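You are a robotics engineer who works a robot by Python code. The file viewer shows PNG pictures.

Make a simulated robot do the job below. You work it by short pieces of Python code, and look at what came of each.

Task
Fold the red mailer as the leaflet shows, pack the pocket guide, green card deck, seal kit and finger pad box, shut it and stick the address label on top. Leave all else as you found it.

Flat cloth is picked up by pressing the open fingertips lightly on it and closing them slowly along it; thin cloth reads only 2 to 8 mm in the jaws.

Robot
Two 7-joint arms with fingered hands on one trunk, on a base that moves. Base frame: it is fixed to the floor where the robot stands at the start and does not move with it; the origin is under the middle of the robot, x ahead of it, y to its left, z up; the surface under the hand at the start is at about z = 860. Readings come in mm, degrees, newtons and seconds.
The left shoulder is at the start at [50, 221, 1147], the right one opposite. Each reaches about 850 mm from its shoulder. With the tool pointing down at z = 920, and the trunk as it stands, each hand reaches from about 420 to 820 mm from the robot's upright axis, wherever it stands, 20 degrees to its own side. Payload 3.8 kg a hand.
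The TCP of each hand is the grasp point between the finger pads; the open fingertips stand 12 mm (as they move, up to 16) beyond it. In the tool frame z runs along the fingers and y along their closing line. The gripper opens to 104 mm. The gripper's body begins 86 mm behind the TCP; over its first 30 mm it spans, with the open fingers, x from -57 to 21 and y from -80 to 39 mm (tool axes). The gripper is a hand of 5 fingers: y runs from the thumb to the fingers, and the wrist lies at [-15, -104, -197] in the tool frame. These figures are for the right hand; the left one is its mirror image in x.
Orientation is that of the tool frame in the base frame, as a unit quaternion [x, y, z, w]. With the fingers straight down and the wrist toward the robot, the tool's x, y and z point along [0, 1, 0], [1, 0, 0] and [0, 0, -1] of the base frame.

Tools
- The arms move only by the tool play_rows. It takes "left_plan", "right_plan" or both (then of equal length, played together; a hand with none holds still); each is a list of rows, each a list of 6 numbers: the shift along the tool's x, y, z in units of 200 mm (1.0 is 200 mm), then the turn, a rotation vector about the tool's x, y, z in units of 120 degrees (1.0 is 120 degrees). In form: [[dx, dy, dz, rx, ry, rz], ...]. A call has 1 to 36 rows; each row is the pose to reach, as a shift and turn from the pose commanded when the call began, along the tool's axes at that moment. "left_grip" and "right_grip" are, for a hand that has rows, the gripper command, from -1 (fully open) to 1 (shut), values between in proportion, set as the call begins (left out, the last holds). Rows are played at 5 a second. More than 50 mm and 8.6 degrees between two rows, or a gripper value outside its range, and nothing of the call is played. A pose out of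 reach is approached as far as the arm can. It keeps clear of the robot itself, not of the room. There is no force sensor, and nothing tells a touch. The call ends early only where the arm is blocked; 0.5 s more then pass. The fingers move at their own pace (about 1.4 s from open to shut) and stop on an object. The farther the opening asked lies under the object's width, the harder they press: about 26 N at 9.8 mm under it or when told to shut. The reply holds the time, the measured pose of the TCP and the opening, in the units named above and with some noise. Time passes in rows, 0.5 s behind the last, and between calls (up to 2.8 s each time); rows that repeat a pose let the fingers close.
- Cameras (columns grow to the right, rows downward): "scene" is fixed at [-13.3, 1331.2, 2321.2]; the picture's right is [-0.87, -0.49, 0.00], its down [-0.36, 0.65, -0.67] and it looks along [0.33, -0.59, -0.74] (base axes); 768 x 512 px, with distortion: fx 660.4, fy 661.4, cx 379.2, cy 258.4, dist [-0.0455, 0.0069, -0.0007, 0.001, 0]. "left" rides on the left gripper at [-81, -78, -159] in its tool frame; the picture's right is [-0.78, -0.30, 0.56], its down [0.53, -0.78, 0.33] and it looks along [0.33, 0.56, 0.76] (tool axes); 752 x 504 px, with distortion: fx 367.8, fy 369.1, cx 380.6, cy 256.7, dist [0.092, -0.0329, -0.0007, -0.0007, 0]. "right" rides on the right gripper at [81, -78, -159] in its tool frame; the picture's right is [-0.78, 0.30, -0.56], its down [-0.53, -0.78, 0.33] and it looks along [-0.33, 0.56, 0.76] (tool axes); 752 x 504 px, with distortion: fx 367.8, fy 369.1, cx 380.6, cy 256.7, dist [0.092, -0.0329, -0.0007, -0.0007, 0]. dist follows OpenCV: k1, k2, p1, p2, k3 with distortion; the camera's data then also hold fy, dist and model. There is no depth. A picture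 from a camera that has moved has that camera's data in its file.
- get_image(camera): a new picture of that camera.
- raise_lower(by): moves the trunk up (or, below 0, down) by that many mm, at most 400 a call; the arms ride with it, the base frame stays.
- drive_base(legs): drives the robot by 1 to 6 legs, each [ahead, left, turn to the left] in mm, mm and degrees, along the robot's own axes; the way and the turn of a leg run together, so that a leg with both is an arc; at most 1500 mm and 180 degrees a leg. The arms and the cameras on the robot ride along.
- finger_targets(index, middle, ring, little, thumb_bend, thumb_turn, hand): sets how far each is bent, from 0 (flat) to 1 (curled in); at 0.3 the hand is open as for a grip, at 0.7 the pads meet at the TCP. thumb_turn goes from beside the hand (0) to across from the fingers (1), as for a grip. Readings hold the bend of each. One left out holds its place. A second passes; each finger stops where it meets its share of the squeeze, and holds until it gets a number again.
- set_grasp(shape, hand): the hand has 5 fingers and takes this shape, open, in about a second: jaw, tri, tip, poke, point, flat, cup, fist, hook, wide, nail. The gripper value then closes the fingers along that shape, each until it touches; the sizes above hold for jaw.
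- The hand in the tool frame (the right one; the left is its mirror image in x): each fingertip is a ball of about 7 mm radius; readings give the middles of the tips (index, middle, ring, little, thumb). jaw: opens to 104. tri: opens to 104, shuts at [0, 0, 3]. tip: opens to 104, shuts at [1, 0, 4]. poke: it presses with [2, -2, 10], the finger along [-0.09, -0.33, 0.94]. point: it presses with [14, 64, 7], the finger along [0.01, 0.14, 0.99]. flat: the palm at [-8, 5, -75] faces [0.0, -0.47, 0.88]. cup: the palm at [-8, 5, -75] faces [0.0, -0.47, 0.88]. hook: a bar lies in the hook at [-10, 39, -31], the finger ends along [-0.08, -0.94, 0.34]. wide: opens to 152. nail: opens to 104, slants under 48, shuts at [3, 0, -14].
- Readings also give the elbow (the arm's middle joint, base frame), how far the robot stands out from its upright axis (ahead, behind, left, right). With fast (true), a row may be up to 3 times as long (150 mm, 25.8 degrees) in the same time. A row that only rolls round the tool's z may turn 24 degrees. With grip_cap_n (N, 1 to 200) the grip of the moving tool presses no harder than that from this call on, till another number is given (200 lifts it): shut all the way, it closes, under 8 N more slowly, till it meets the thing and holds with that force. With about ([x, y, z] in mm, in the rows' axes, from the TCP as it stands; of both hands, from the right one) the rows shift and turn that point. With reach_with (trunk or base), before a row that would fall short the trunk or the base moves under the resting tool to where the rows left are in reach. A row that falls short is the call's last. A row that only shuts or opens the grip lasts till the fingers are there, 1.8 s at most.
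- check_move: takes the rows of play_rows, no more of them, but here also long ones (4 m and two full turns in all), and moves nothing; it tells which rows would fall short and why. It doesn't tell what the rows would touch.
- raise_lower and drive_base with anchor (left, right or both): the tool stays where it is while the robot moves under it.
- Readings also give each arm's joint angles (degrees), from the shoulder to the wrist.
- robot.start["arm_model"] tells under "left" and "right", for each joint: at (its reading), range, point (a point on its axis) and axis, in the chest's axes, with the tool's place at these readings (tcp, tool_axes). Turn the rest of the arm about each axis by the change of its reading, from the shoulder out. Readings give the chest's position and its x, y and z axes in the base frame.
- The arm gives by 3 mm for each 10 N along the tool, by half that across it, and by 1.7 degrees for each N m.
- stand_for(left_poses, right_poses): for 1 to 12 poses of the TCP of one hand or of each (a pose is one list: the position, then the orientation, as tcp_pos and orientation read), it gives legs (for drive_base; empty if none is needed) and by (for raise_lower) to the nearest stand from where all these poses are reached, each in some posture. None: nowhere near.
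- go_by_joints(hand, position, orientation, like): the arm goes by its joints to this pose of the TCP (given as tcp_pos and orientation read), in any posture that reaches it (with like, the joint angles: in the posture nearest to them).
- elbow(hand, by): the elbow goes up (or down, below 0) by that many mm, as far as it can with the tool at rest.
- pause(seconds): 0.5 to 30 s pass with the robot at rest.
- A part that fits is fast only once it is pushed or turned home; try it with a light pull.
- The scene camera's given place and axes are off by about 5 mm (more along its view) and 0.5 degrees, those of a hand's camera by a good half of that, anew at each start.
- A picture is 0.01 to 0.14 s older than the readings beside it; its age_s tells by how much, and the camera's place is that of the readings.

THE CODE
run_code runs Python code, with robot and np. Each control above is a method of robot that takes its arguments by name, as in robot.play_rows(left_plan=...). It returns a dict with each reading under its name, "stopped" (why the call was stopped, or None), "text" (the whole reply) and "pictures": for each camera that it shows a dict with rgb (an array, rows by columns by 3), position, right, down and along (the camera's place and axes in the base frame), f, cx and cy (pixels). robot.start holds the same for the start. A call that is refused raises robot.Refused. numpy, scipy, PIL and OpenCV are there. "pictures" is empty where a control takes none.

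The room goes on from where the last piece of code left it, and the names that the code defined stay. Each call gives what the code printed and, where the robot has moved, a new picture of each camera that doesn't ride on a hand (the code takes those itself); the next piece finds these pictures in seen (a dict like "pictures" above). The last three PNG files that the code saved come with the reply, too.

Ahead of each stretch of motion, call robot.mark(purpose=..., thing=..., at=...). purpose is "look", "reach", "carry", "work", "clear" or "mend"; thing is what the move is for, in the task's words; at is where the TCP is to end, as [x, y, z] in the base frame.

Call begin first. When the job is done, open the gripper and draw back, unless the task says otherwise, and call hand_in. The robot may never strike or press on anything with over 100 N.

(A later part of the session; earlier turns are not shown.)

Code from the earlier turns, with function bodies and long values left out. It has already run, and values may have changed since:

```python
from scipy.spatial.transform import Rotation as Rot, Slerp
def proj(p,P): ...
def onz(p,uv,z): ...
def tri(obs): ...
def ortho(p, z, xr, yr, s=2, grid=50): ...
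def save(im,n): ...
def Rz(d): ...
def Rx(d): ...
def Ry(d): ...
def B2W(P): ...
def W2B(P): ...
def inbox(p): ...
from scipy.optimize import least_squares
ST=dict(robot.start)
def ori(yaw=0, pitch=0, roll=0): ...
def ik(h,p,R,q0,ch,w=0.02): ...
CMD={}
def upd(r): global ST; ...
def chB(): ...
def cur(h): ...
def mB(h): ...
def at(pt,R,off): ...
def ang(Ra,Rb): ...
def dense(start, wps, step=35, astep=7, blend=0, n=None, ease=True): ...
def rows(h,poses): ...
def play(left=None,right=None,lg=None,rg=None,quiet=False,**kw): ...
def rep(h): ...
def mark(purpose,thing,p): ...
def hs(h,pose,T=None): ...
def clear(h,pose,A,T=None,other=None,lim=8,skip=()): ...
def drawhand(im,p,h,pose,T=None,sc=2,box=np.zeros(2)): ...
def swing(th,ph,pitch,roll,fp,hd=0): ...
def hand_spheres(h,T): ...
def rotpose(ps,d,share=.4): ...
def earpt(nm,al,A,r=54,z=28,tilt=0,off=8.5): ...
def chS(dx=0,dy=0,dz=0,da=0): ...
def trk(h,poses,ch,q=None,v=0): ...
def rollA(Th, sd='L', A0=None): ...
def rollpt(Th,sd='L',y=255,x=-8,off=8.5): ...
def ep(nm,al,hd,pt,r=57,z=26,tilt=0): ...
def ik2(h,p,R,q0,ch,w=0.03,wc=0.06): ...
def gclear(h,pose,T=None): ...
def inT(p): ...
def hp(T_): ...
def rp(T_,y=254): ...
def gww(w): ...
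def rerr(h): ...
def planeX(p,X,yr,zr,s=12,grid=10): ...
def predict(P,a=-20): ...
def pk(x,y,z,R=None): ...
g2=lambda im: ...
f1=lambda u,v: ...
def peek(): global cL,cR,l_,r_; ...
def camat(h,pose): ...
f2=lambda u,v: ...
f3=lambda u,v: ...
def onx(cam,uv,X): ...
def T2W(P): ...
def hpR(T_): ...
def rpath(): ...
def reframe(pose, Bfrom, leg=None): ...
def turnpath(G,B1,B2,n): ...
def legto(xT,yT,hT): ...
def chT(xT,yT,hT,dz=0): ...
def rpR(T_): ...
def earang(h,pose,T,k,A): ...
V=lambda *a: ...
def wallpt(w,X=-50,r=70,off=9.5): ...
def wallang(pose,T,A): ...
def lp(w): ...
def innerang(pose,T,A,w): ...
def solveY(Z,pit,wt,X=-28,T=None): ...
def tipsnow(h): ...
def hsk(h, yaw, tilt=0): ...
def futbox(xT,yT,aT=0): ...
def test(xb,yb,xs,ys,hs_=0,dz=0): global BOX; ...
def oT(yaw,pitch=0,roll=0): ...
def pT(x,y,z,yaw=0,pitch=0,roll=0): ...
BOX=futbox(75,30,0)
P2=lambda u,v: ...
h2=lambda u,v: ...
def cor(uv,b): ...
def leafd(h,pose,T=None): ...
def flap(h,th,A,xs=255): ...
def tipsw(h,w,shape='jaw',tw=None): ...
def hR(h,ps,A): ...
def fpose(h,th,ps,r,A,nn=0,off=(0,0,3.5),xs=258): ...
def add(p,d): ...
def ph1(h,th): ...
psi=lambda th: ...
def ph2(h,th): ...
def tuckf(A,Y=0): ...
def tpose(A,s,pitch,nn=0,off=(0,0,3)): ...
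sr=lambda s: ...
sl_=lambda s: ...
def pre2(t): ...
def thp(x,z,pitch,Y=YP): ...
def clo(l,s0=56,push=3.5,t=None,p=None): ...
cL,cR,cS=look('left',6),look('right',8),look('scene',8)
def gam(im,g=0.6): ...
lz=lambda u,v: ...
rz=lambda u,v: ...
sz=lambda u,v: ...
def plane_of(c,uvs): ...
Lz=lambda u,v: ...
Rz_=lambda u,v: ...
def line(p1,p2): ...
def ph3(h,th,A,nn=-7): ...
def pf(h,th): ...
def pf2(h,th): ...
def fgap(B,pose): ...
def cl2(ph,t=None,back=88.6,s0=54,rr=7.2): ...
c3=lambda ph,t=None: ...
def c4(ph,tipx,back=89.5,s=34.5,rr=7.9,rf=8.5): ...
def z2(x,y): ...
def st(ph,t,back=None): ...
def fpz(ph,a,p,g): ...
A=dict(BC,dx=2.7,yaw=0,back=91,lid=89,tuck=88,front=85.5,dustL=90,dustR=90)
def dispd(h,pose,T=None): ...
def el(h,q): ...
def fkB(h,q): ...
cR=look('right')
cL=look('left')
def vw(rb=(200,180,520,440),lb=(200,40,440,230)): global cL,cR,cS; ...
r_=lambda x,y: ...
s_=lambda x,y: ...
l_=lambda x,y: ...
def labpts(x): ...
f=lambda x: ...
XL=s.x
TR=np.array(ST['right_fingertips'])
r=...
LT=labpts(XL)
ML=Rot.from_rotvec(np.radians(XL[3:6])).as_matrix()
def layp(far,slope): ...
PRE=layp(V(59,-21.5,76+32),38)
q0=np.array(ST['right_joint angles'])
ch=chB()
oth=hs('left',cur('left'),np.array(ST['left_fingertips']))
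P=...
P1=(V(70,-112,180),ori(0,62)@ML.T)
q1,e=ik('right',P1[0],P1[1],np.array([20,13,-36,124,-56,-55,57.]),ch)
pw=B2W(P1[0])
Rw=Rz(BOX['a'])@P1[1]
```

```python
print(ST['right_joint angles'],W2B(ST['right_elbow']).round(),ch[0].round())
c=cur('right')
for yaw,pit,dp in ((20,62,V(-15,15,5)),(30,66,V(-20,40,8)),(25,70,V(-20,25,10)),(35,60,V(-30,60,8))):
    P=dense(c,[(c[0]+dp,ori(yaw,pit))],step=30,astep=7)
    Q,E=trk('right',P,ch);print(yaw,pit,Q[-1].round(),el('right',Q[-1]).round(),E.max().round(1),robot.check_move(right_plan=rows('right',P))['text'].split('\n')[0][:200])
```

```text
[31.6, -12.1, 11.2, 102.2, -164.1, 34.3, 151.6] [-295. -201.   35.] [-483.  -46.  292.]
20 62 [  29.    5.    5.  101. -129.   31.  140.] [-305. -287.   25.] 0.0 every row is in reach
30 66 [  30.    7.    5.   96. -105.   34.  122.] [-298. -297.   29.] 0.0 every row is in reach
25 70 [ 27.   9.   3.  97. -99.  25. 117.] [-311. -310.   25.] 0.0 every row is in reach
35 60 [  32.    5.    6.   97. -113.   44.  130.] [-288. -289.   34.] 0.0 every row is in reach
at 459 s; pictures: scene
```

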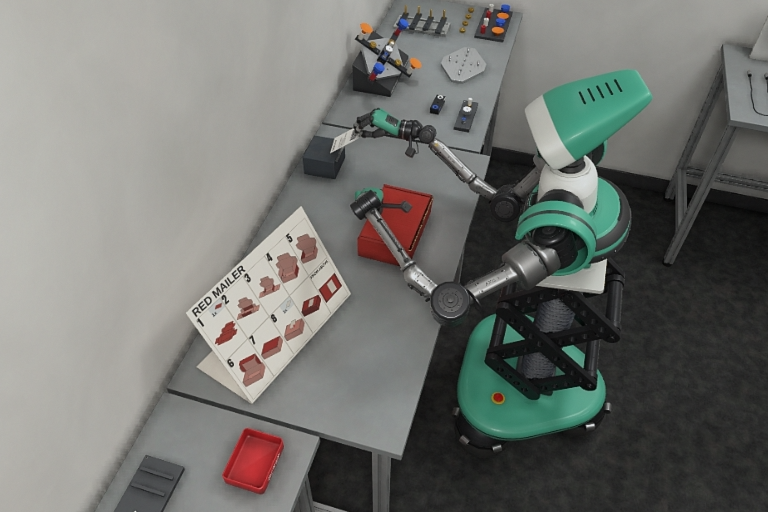

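```python
P=dense(c,[(c[0]+V(-28,45,14),ori(24,69))],step=30,astep=7)
mark('carry','address label',PRE[0])
play(right=P)
q0=np.array(ST['right_joint angles']);ch=chB()
def simj(P1,g):
    q1,e=ik('right',P1[0],P1[1],np.array(g,float),ch);dev=0;zm=999;dl=999
    u=P1[0]-mB('right')[0];u/=np.linalg.norm(u)
    for s in np.linspace(0,1,13)[1:]:
        P=fkB('right',q0+(q1-q0)*s);d=P[0]-P1[0];dev=max(dev,np.linalg.norm(d-u*(d@u)));L=P[0]+LT@P[1].T;zm=min(zm,L[:,2].min());dl=min(dl,np.linalg.norm(L[:,None]-oth[0],axis=2).min())
    print(q1.round(),round(e,1),el('right',q1).round(),'dev',round(dev),'labmin',round(zm),'dl',round(dl));return q1,dev,zm,dl
q1,dev,zm,dl=simj(PRE,[26,6,-56,128,-59,-80,49])
if zm>100 and dl>30:
    pw=B2W(PRE[0]);Rw=Rz(BOX['a'])@PRE[1]
    try:
        r=upd(robot.go_by_joints(hand='right',position=[float(x) for x in pw],orientation=[float(x) for x in Rot.from_matrix(Rw).as_quat()],like=[float(x) for x in q1]))
        print(r['text'][:200]);CMD['right']=(pw,Rw);rep('right')
    except robot.Refused as e: print('refused',e)
print(np.round(ST['right_fingertips'],1).tolist(),W2B(ST['right_elbow']).round())
vw(rb=(120,180,520,480),lb=(320,0,752,460))
```

```text
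right t 460.7 tcp [ 183.3 -188.8  178.7] err [ 2.  -4.8 -1.2] aerr 0.4 w 0.1 q [  27.   17.   -6.  100. -112.   15.  137.]
   tips [[184.1, -179.5, 181.4], [189.4, -192.2, 181.8], [137.1, -236.1, 198.8], [135.5, -249.4, 199.3], [183.6, -186.8, 172.7]]
[ 26.   5. -56. 128. -59. -81.  49.] 0.0 [-330. -264.   12.] dev 102 labmin 110 dl 45
refused it found no way there; nothing moved
[[8.2, 4.1, 3.2], [-5.6, 4.4, 2.8], [-24.6, -3.2, -64.5], [-36.1, -5.1, -71.1], [1.7, -5.2, 3.1]] [-318. -347.   31.]
at 461 s; pictures: scene, r.png, l.png, s.png
```

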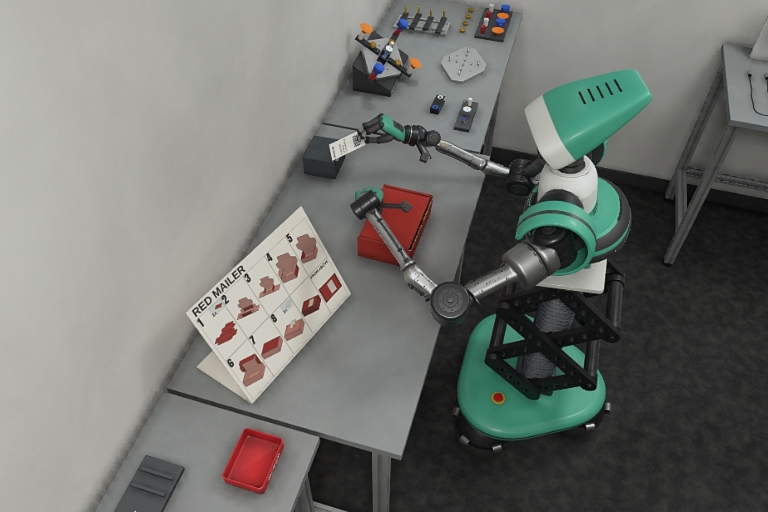

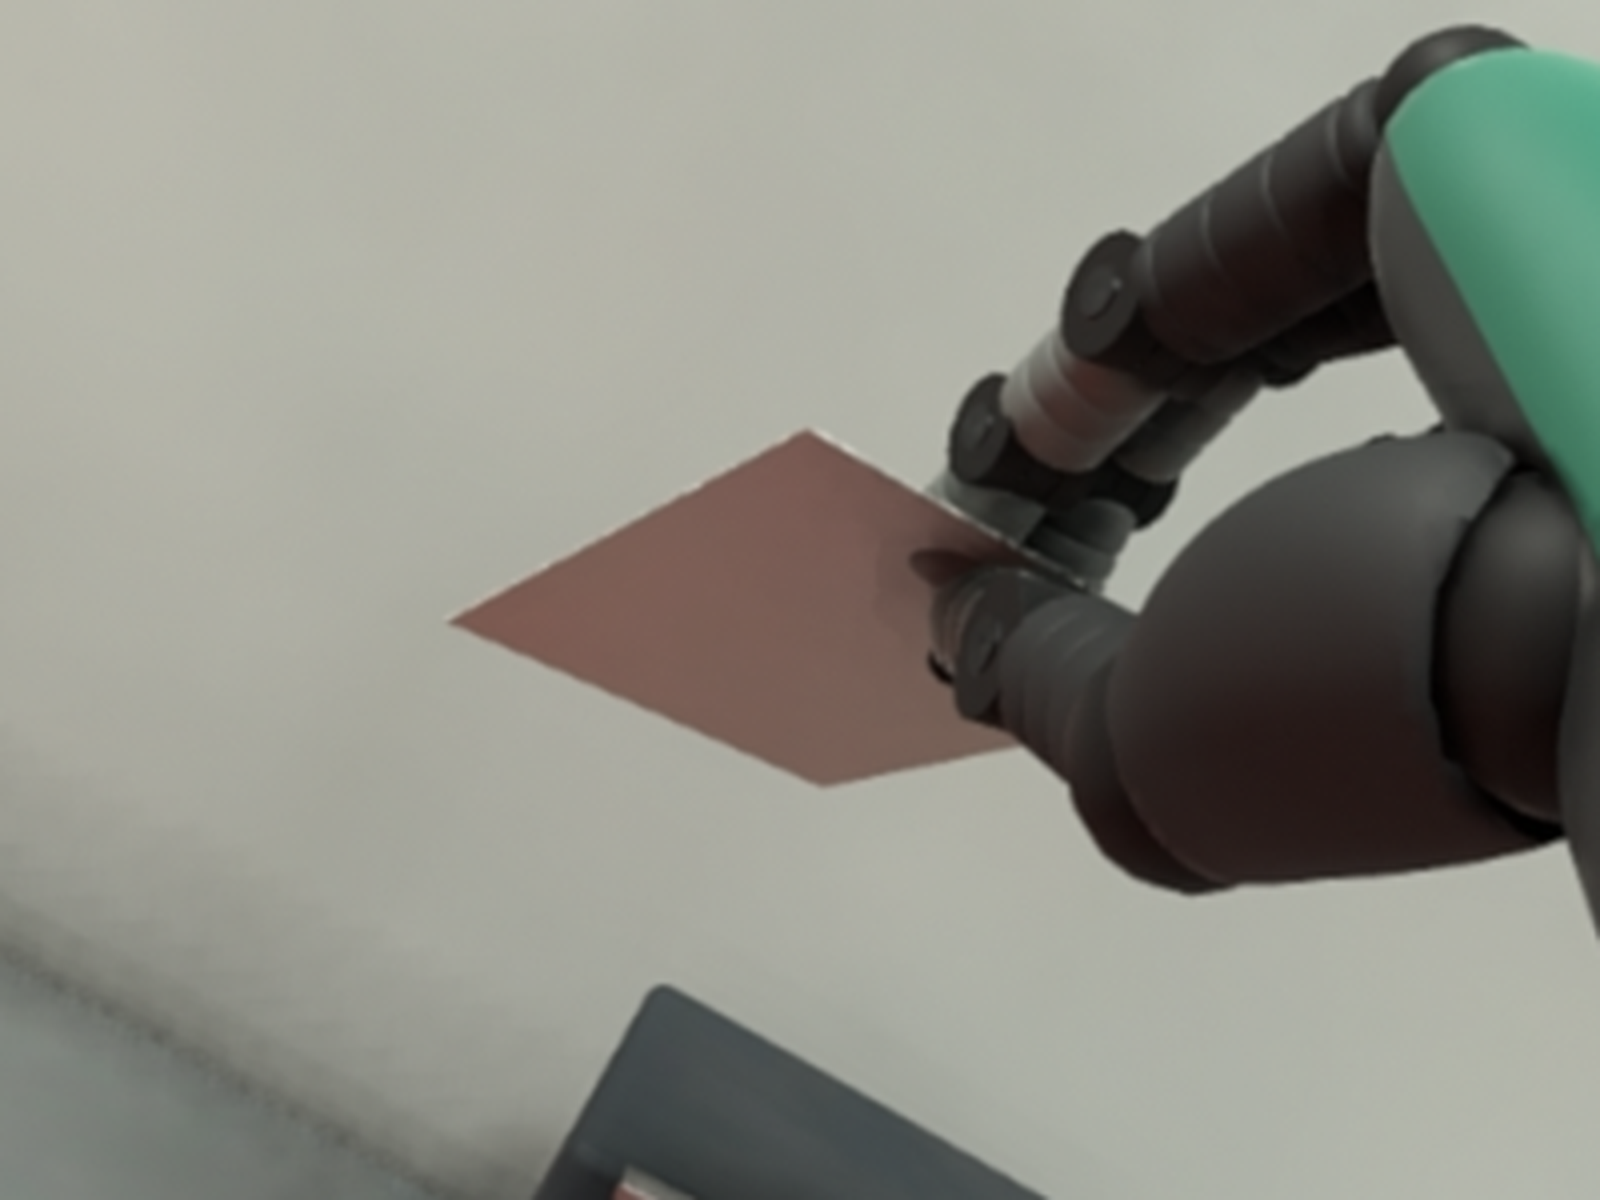

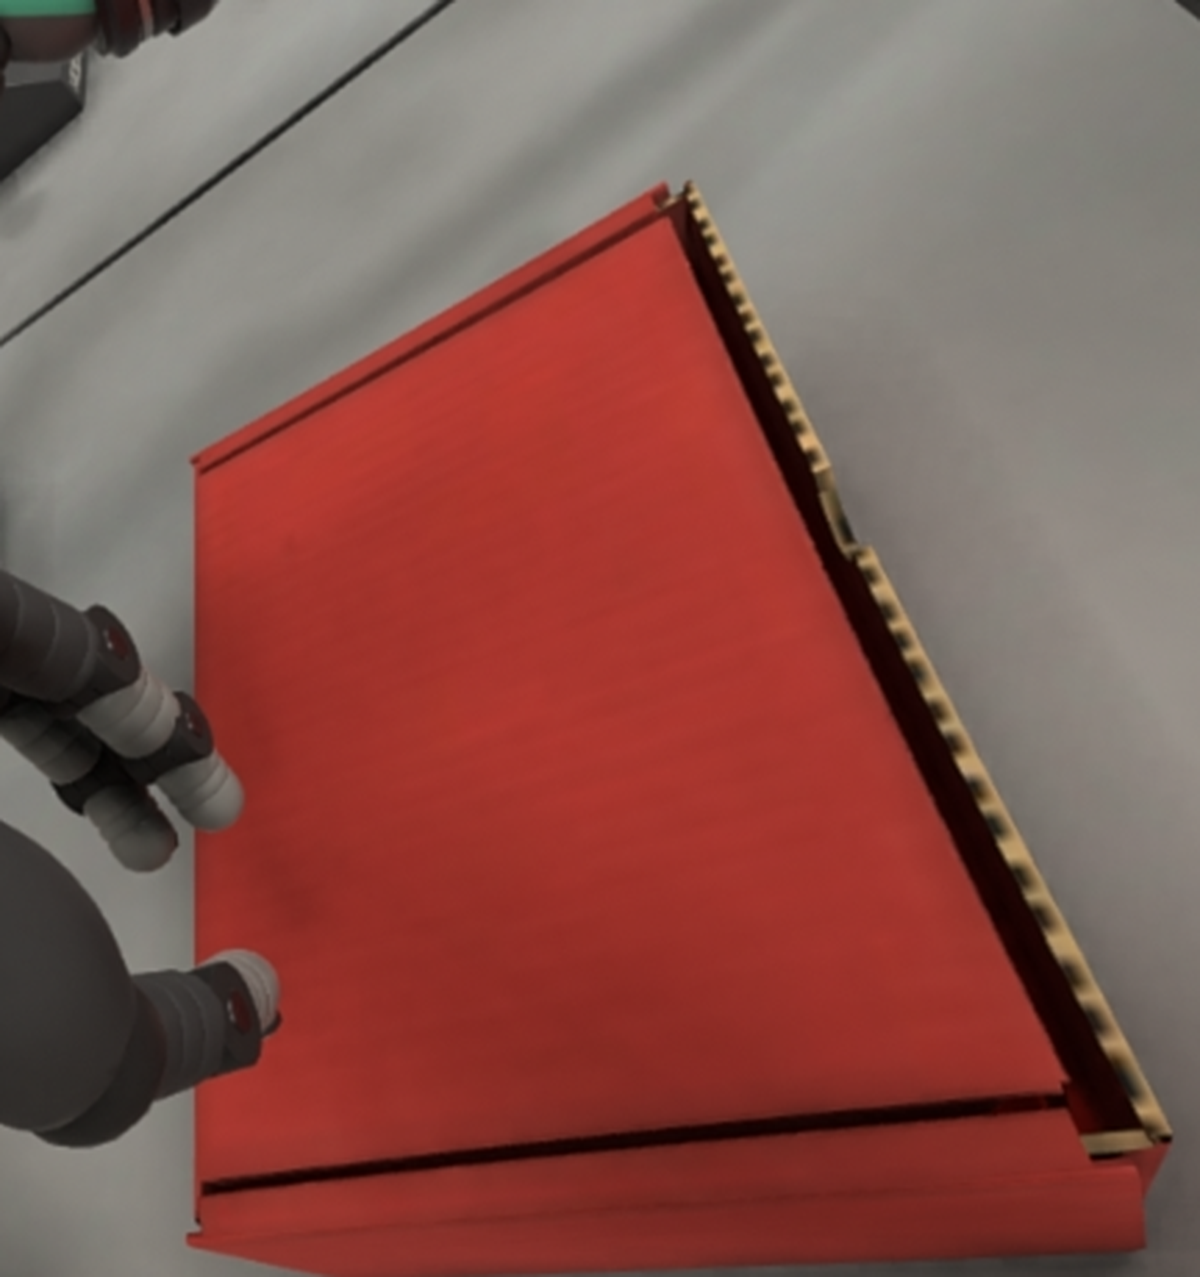

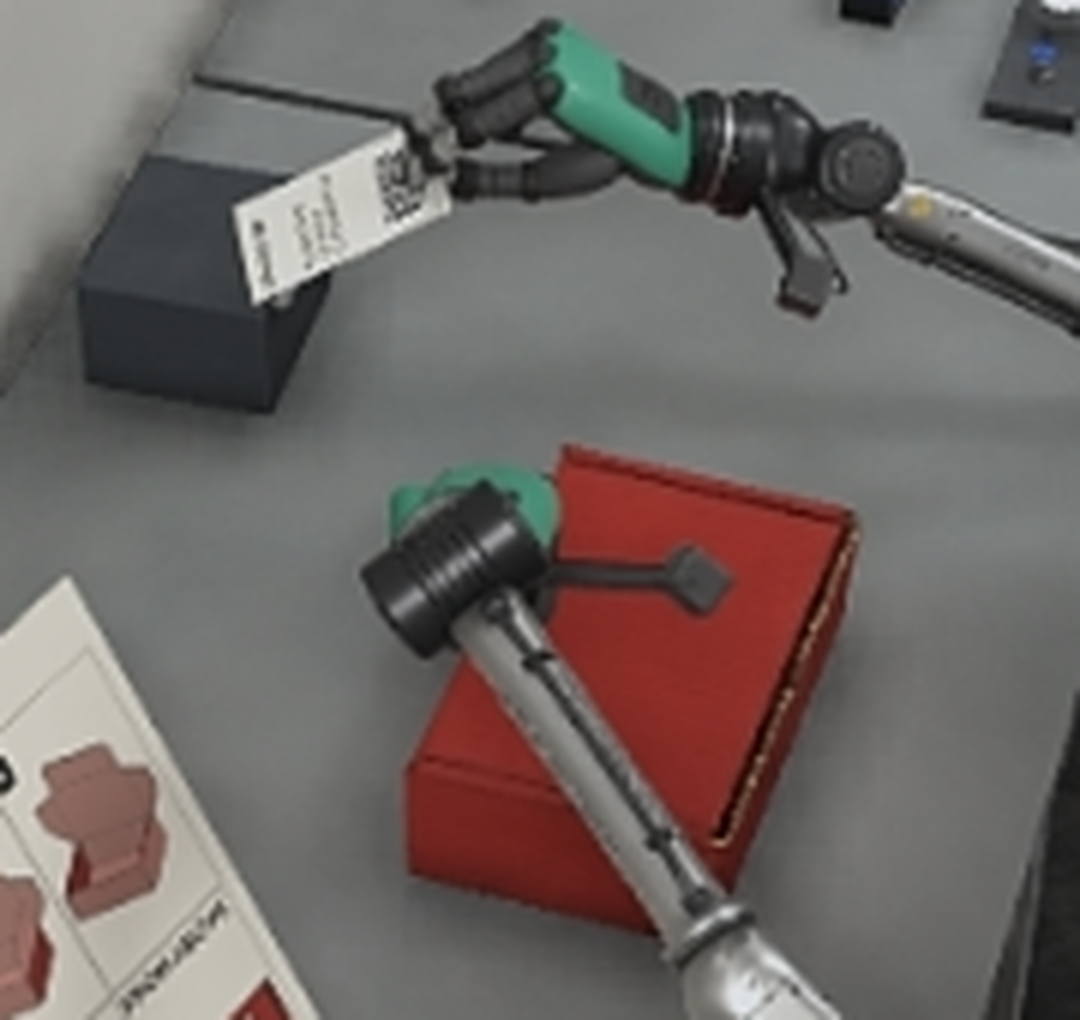

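```python
c=cur('right');qs,e=ik('right',c[0],c[1],q0,ch)
def jpath(Qs,N):
    Qs=np.array(Qs,float);Ps=[fkB('right',q) for q in Qs]
    from scipy.interpolate import PchipInterpolator
    d=np.r_[0,np.cumsum([max(np.abs(Qs[i+1]-Qs[i]).max()/9,np.linalg.norm(Ps[i+1][0]-Ps[i][0])/35) for i in range(len(Qs)-1)])]
    v=np.ones(N);v[0]=.5;v[-2]=.7;v[-1]=.3;S=np.cumsum(v)/v.sum()*d[-1]
    Q=PchipInterpolator(d,Qs)(S);return [fkB('right',q) for q in Q],Q
tail=[(V(-20,-23,140),PRE[1]),(V(-38,-23,94),PRE[1]),(V(-75,-23,96),PRE[1])]
cands={}
for nm,qm,q1g in (('a',[24,16,-14,106,-95,-12,115],[26,8,-56,128,-59,-80,49]),('b',[24,16,-14,106,-80,-10,100],[33,12,-60,128,-55,-87,53]),('c',[22,16,-12,106,-60,-8,80],[33,12,-60,128,-55,-87,53])):
    q1,e=ik('right',PRE[0],PRE[1],np.array(q1g,float),ch)
    P,Q=jpath([qs,qm,q1],15);P[-1]=PRE;cands[nm]=P
    st_=[(round(np.linalg.norm(P[i][0]-(P[i-1] if i else c)[0])),round(ang(P[i][1],(P[i-1] if i else c)[1]),1)) for i in range(len(P))]
    print(nm,[p[0].round().astype(int).tolist() for p in P[::2]],np.max(st_,0),min((p[0]+LT@p[1].T)[:,2].min() for p in P).round(),[clear('right',p,A,TR,other=oth,lim=25) for p in P if clear('right',p,A,TR,other=oth,lim=25)])
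    print('   ',robot.check_move(right_plan=rows('right',P+tail))['text'].split('\n')[0][:400])
```

```text
a [[180, -184, 188], [169, -183, 216], [155, -180, 238], [137, -169, 246], [112, -144, 235], [75, -103, 213], [20, -50, 186], [-17, -23, 174]] [43.  7.] 110.0 []
    every row is in reach
b [[179, -183, 186], [170, -179, 207], [163, -176, 220], [152, -163, 224], [129, -131, 216], [88, -86, 201], [24, -40, 183], [-17, -23, 174]] [42.   4.8] 110.0 []
    every row is in reach
c [[178, -182, 179], [167, -180, 187], [166, -184, 193], [165, -185, 194], [149, -155, 195], [107, -101, 194], [33, -44, 184], [-17, -23, 174]] [50.   4.7] 110.0 []
    every row is in reach
at 461 s; pictures: scene
```

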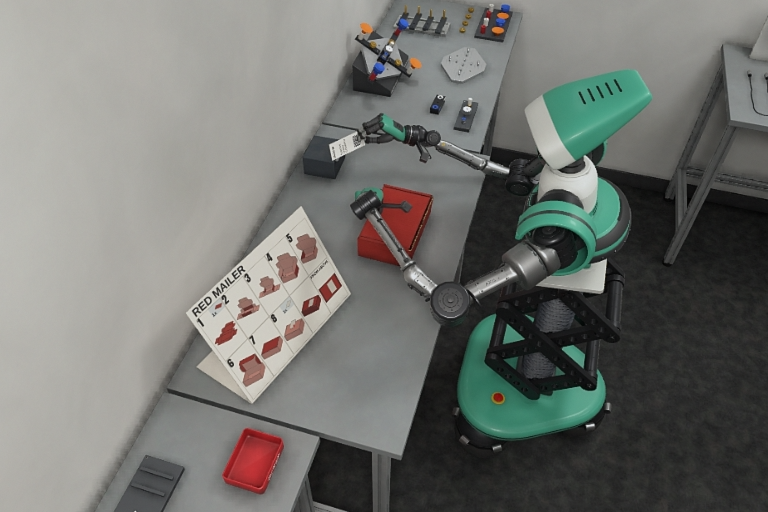

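```python
mark('carry','address label',PRE[0])
play(right=cands['b'])
print(np.round(ST['right_fingertips'],1).tolist(),W2B(ST['right_elbow']).round())
vw(rb=(120,180,520,480),lb=(320,0,752,460))
```

```text
right t 464.4 tcp [-13.9 -25.4 171.2] err [ 2.7 -2.2 -2.5] aerr 0.4 w 0.1 q [ 32.  10. -59. 127. -55. -87.  53.]
   tips [[-8.6, -19.1, 173.1], [-9.9, -32.5, 173.0], [-69.8, -44.4, 207.0], [-77.4, -55.2, 209.3], [-15.3, -24.5, 166.2]]
[[6.8, 4.2, 2.6], [-6.6, 4.3, 2.7], [-24.6, -3.2, -64.5], [-36.1, -5.1, -71.1], [0.7, -4.9, 1.8]] [-300. -285.   30.]
at 464 s; pictures: scene, r.png, l.png, s.png
```

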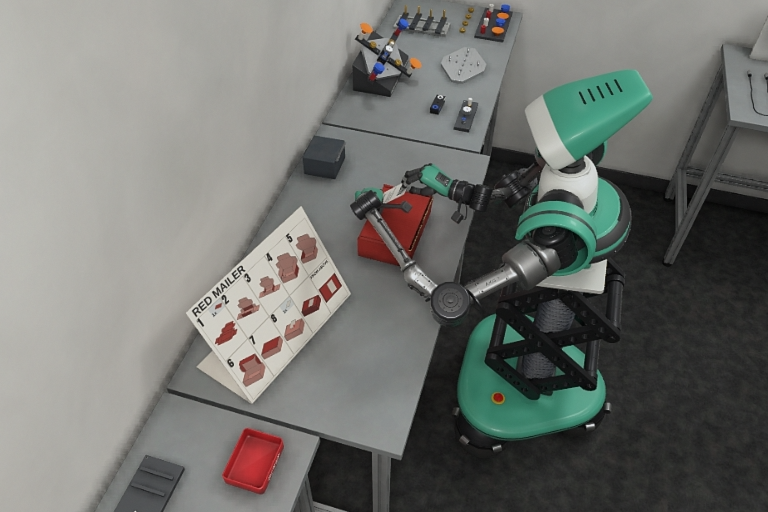

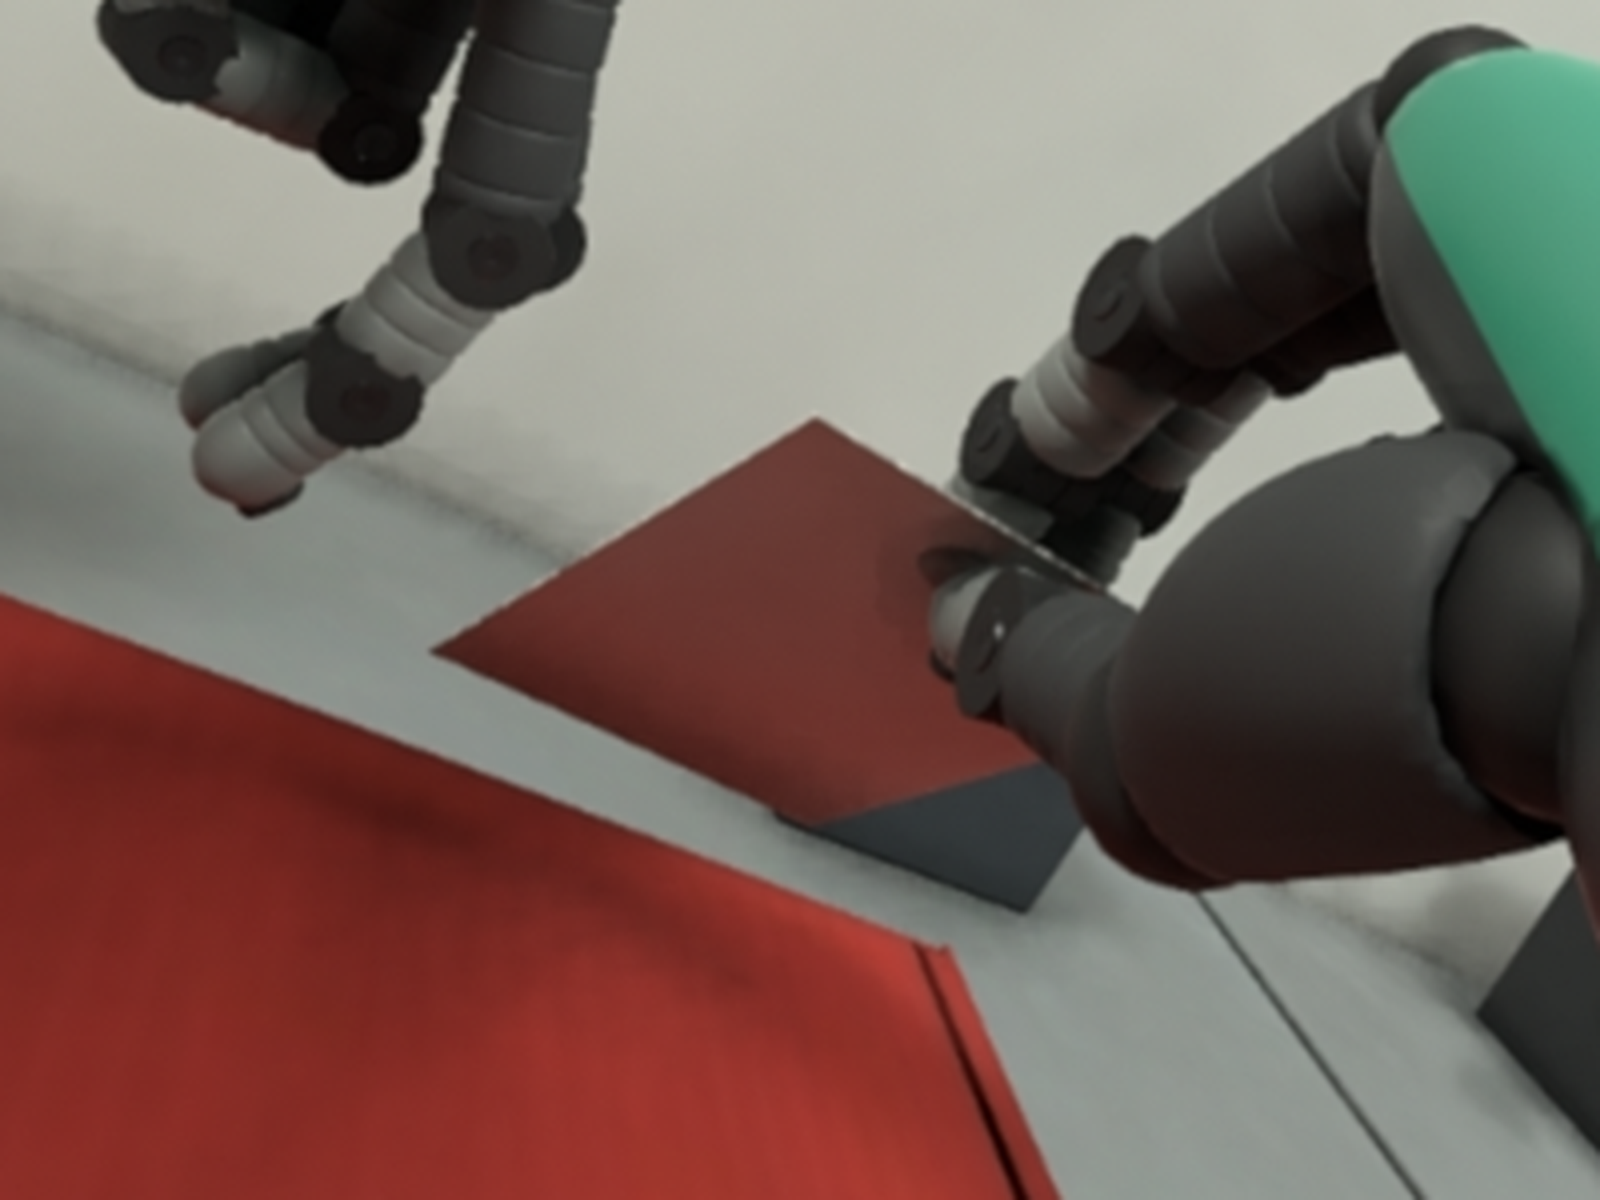

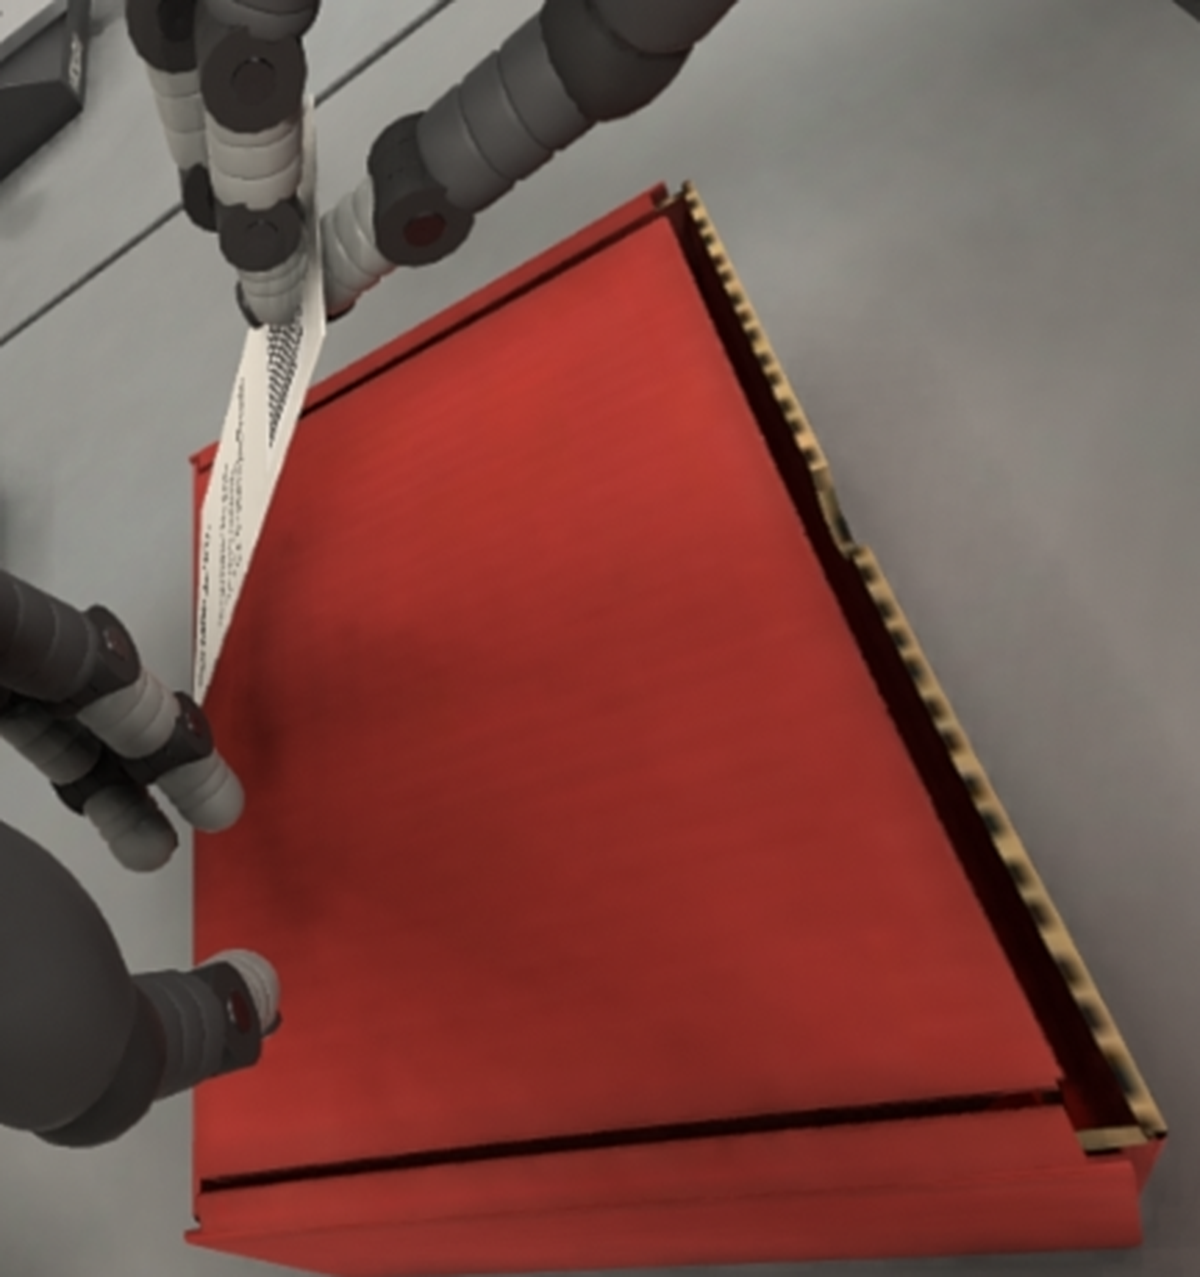

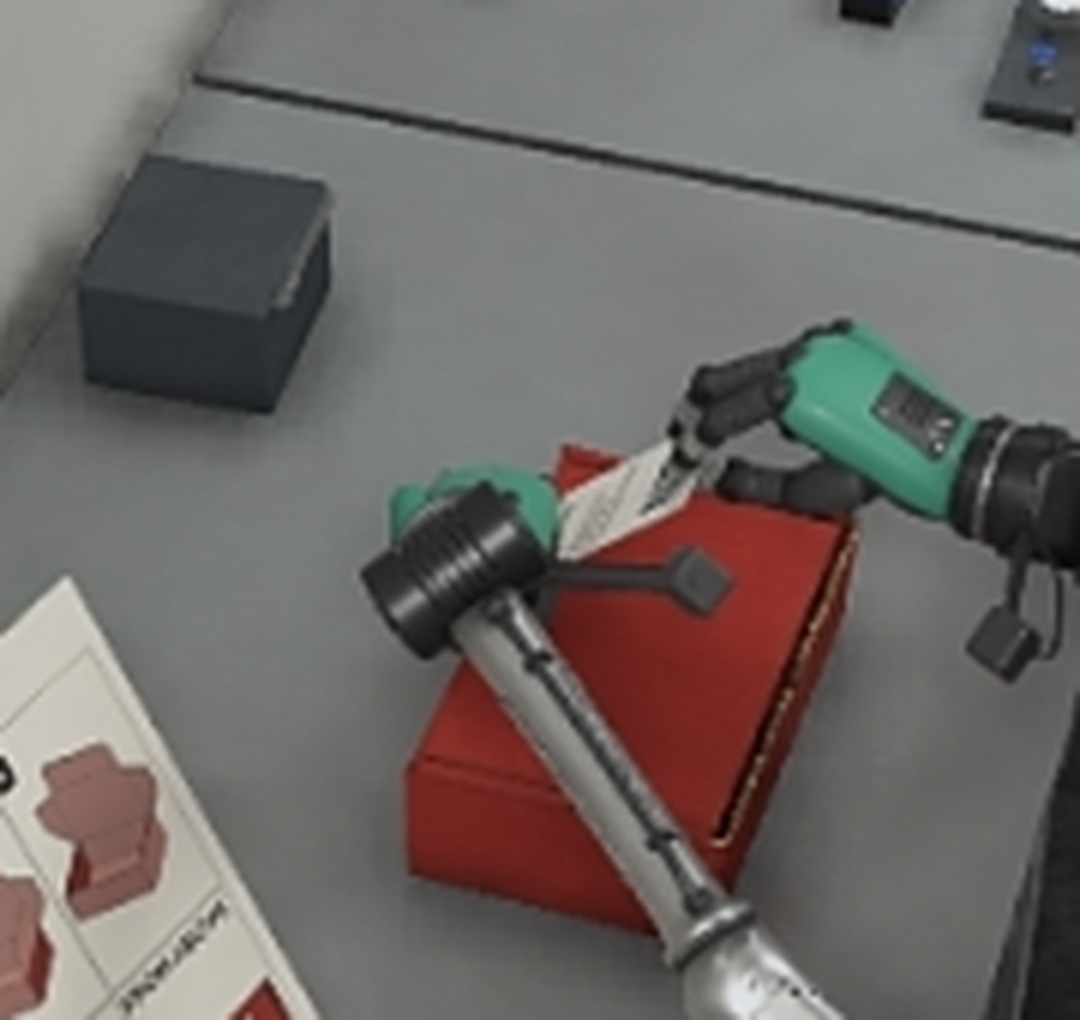

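```python
CB={k:inbox(c) for k,c in (('l',cL),('r',cR),('s',cS))}
r_=lambda x,y:(120+x/4-.4,180+y/4-.4);k=1200/432;l_=lambda x,y:(320+x/k-.3,y/k-.3)
p,R=mB('right')
def labpts(x):
    M=Rot.from_rotvec(np.radians(x[3:6])).as_matrix()
    return x[:3]+np.array([[38.3,0,0],[-38.3,0,0],[38.3,0,x[6]],[-38.3,0,x[6]]])@M.T
O=[('r',2,r_(429,652)),('r',3,r_(815,824)),('r',0,r_(816,418)),('l',1,l_(310,97)),('l',0,l_(326,333)),('l',3,l_(203,510))]
f=lambda x:np.concatenate([proj(CB[c],p+R@labpts(x)[i])-uv for c,i,uv in O])
s=least_squares(f,np.r_[XL[:6],113]);print(s.x.round(1),s.fun.round(1));XL=s.x
print((p+labpts(XL)@R.T).round(1))
print(tri([(CB['r'],O[1][2]),(CB['l'],O[5][2])]),tri([(CB['r'],O[2][2]),(CB['l'],O[4][2])]))
print('lid back edge r',onz(CB['r'],r_(10,597),76),onz(CB['r'],r_(912,942),76),'l',onz(CB['l'],l_(200,1180),76),onz(CB['l'],l_(200,475),76),onz(CB['l'],l_(1060,1082),76),onz(CB['l'],l_(668,220),76))
print(tri([(CB['r'],r_(948,947)),(CB['l'],l_(191,460))]))
```

```text
[  0.7  -1.2 -12.3   7.1   5.3  -3.3 111.4] [-0.3 -0.6  0.9  0.6  2.5 -0.8 -0.4 -0.2  1.3  2.4  0.1  0.7]
[[-24.3  14.6 178.6]
 [-24.3 -61.9 176.6]
 [ 56.2  16.6 101.6]
 [ 56.1 -60.   99.6]]
(array([ 55.28, -58.96, 100.49]), [np.float64(0.6984388063080472), np.float64(0.6111778618194759)]) (array([-24.12,  14.64, 178.62]), [np.float64(2.6229259425626172), np.float64(2.7379487893261976)])
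lid back edge r [[76.1  68.25 76.  ]] [[  76.69 -105.49   76.  ]] l [[ 74.93 112.27  76.  ]] [[  74.   -107.05   76.  ]] [[-74.   111.66  76.  ]] [[ -73.93 -103.59   76.  ]]
(array([  75.99, -113.29,   78.36]), [np.float64(0.21390875242668678), np.float64(0.18753618750344295)])
at 464 s; pictures: none, as the robot has not moved
```

```python
LT=labpts(XL);ML=Rot.from_rotvec(np.radians(XL[3:6])).as_matrix()
PIN=XL[:3]+ML[:,2]*15.3;TR=np.array(ST['right_fingertips'])
print('pinch now',(p+R@PIN).round(1))
R0_=Rx(-1.0)@cur('right')[1];BRr=V(-2.2,2.0,1.2)
def layp(h,dp):
    x=57-np.sqrt((96*(1-0.004*(66-min(h,66))/48))**2-min(h,66.3)**2)
    return at(V(x,-21.3,76+h),Ry(-dp)@R0_,PIN)
HS=[(84,0),(72,0),(66,0),(56,1),(45,2.5),(34,4),(25,5),(19,5.5)]
PR=[layp(h,dp) for h,dp in HS]
HV=(V(39,-21,105),ori(-90,1))
c=cur('left');PL=[c,c]+dense(c,[(V(39,-5,118),ori(-88,2)),HV],n=6,blend=.5)
TLc=np.array(ST['left_fingertips'])
for a,b in zip(PL,PR):print(a[0].round(),b[0].round(1),clear('right',b,A,TR,other=hs('left',a,TLc),lim=10))
print(robot.check_move(right_plan=rows('right',PR+[add(PR[-1],V(-40,0,3))]),left_plan=rows('left',PL+[add(HV,V(-80,0,-18))]))['text'].split('\n')[0])
```

```text
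pinch now [-13.3 -23.4 167. ]
[ 40.  75. 128.] [-13.  -23.2 164.2] {}
[ 40.  75. 128.] [-13.  -23.2 152.2] {}
[ 40.  65. 127.] [-13.3 -23.2 146.2] {}
[ 40.  45. 124.] [-21.6 -23.2 136.2] {}
[ 39.  25. 122.] [-28.4 -23.2 125.2] {}
[ 39.   5. 119.] [-33.4 -23.2 114.2] {}
[ 39. -13. 111.] [-36.3 -23.2 105.2] {}
[ 39. -21. 105.] [-37.7 -23.2  99.1] {'thumbT>lid-': 9}
every row is in reach
at 464 s; pictures: scene
```

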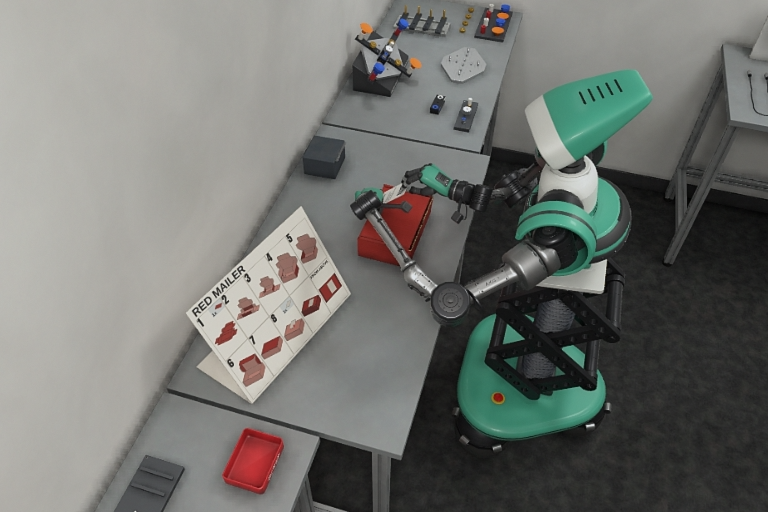

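```python
mark('carry','address label',PR[-1][0])
play(left=PL,right=[add(q,BRr*V(1,1,.5)) for q in PR])
print(np.round(ST['right_fingertips'],1).tolist())
vw(rb=(120,180,520,480),lb=(300,40,752,460))
save(ortho(inbox(cL),76.5,(-100,100),(-130,130),4,grid=20),'s')
```

```text
left t 466.5 tcp [ 40.7 -20.8 105. ] err [1.7 0.2 0. ] aerr 0.5 w 20.5 q [ 81.  25. -61.  79.  96. -80. -44.]
   tips [[32.6, -40.2, 101.3], [50.2, -39.8, 101.5], [65.2, -13.6, 159.8], [78.5, -12.7, 166.3], [40.3, -1.0, 101.6]]
right t 466.5 tcp [-36.6 -24.4 100.9] err [ 3.3 -3.2  1.2] aerr 0.6 w 0.1 q [ 26.  17. -68. 122. -69. -83.  69.]
   tips [[-32.5, -17.1, 101.8], [-32.3, -31.8, 103.8], [-96.1, -42.6, 131.0], [-104.0, -53.3, 132.7], [-38.5, -23.5, 95.0]]
[[7.7, 2.4, 2.3], [-6.8, 5.1, 2.9], [-24.6, -3.2, -64.5], [-36.1, -5.1, -71.1], [0.7, -6.1, 1.3]]
at 466 s; pictures: scene, r.png, l.png, s.png
```

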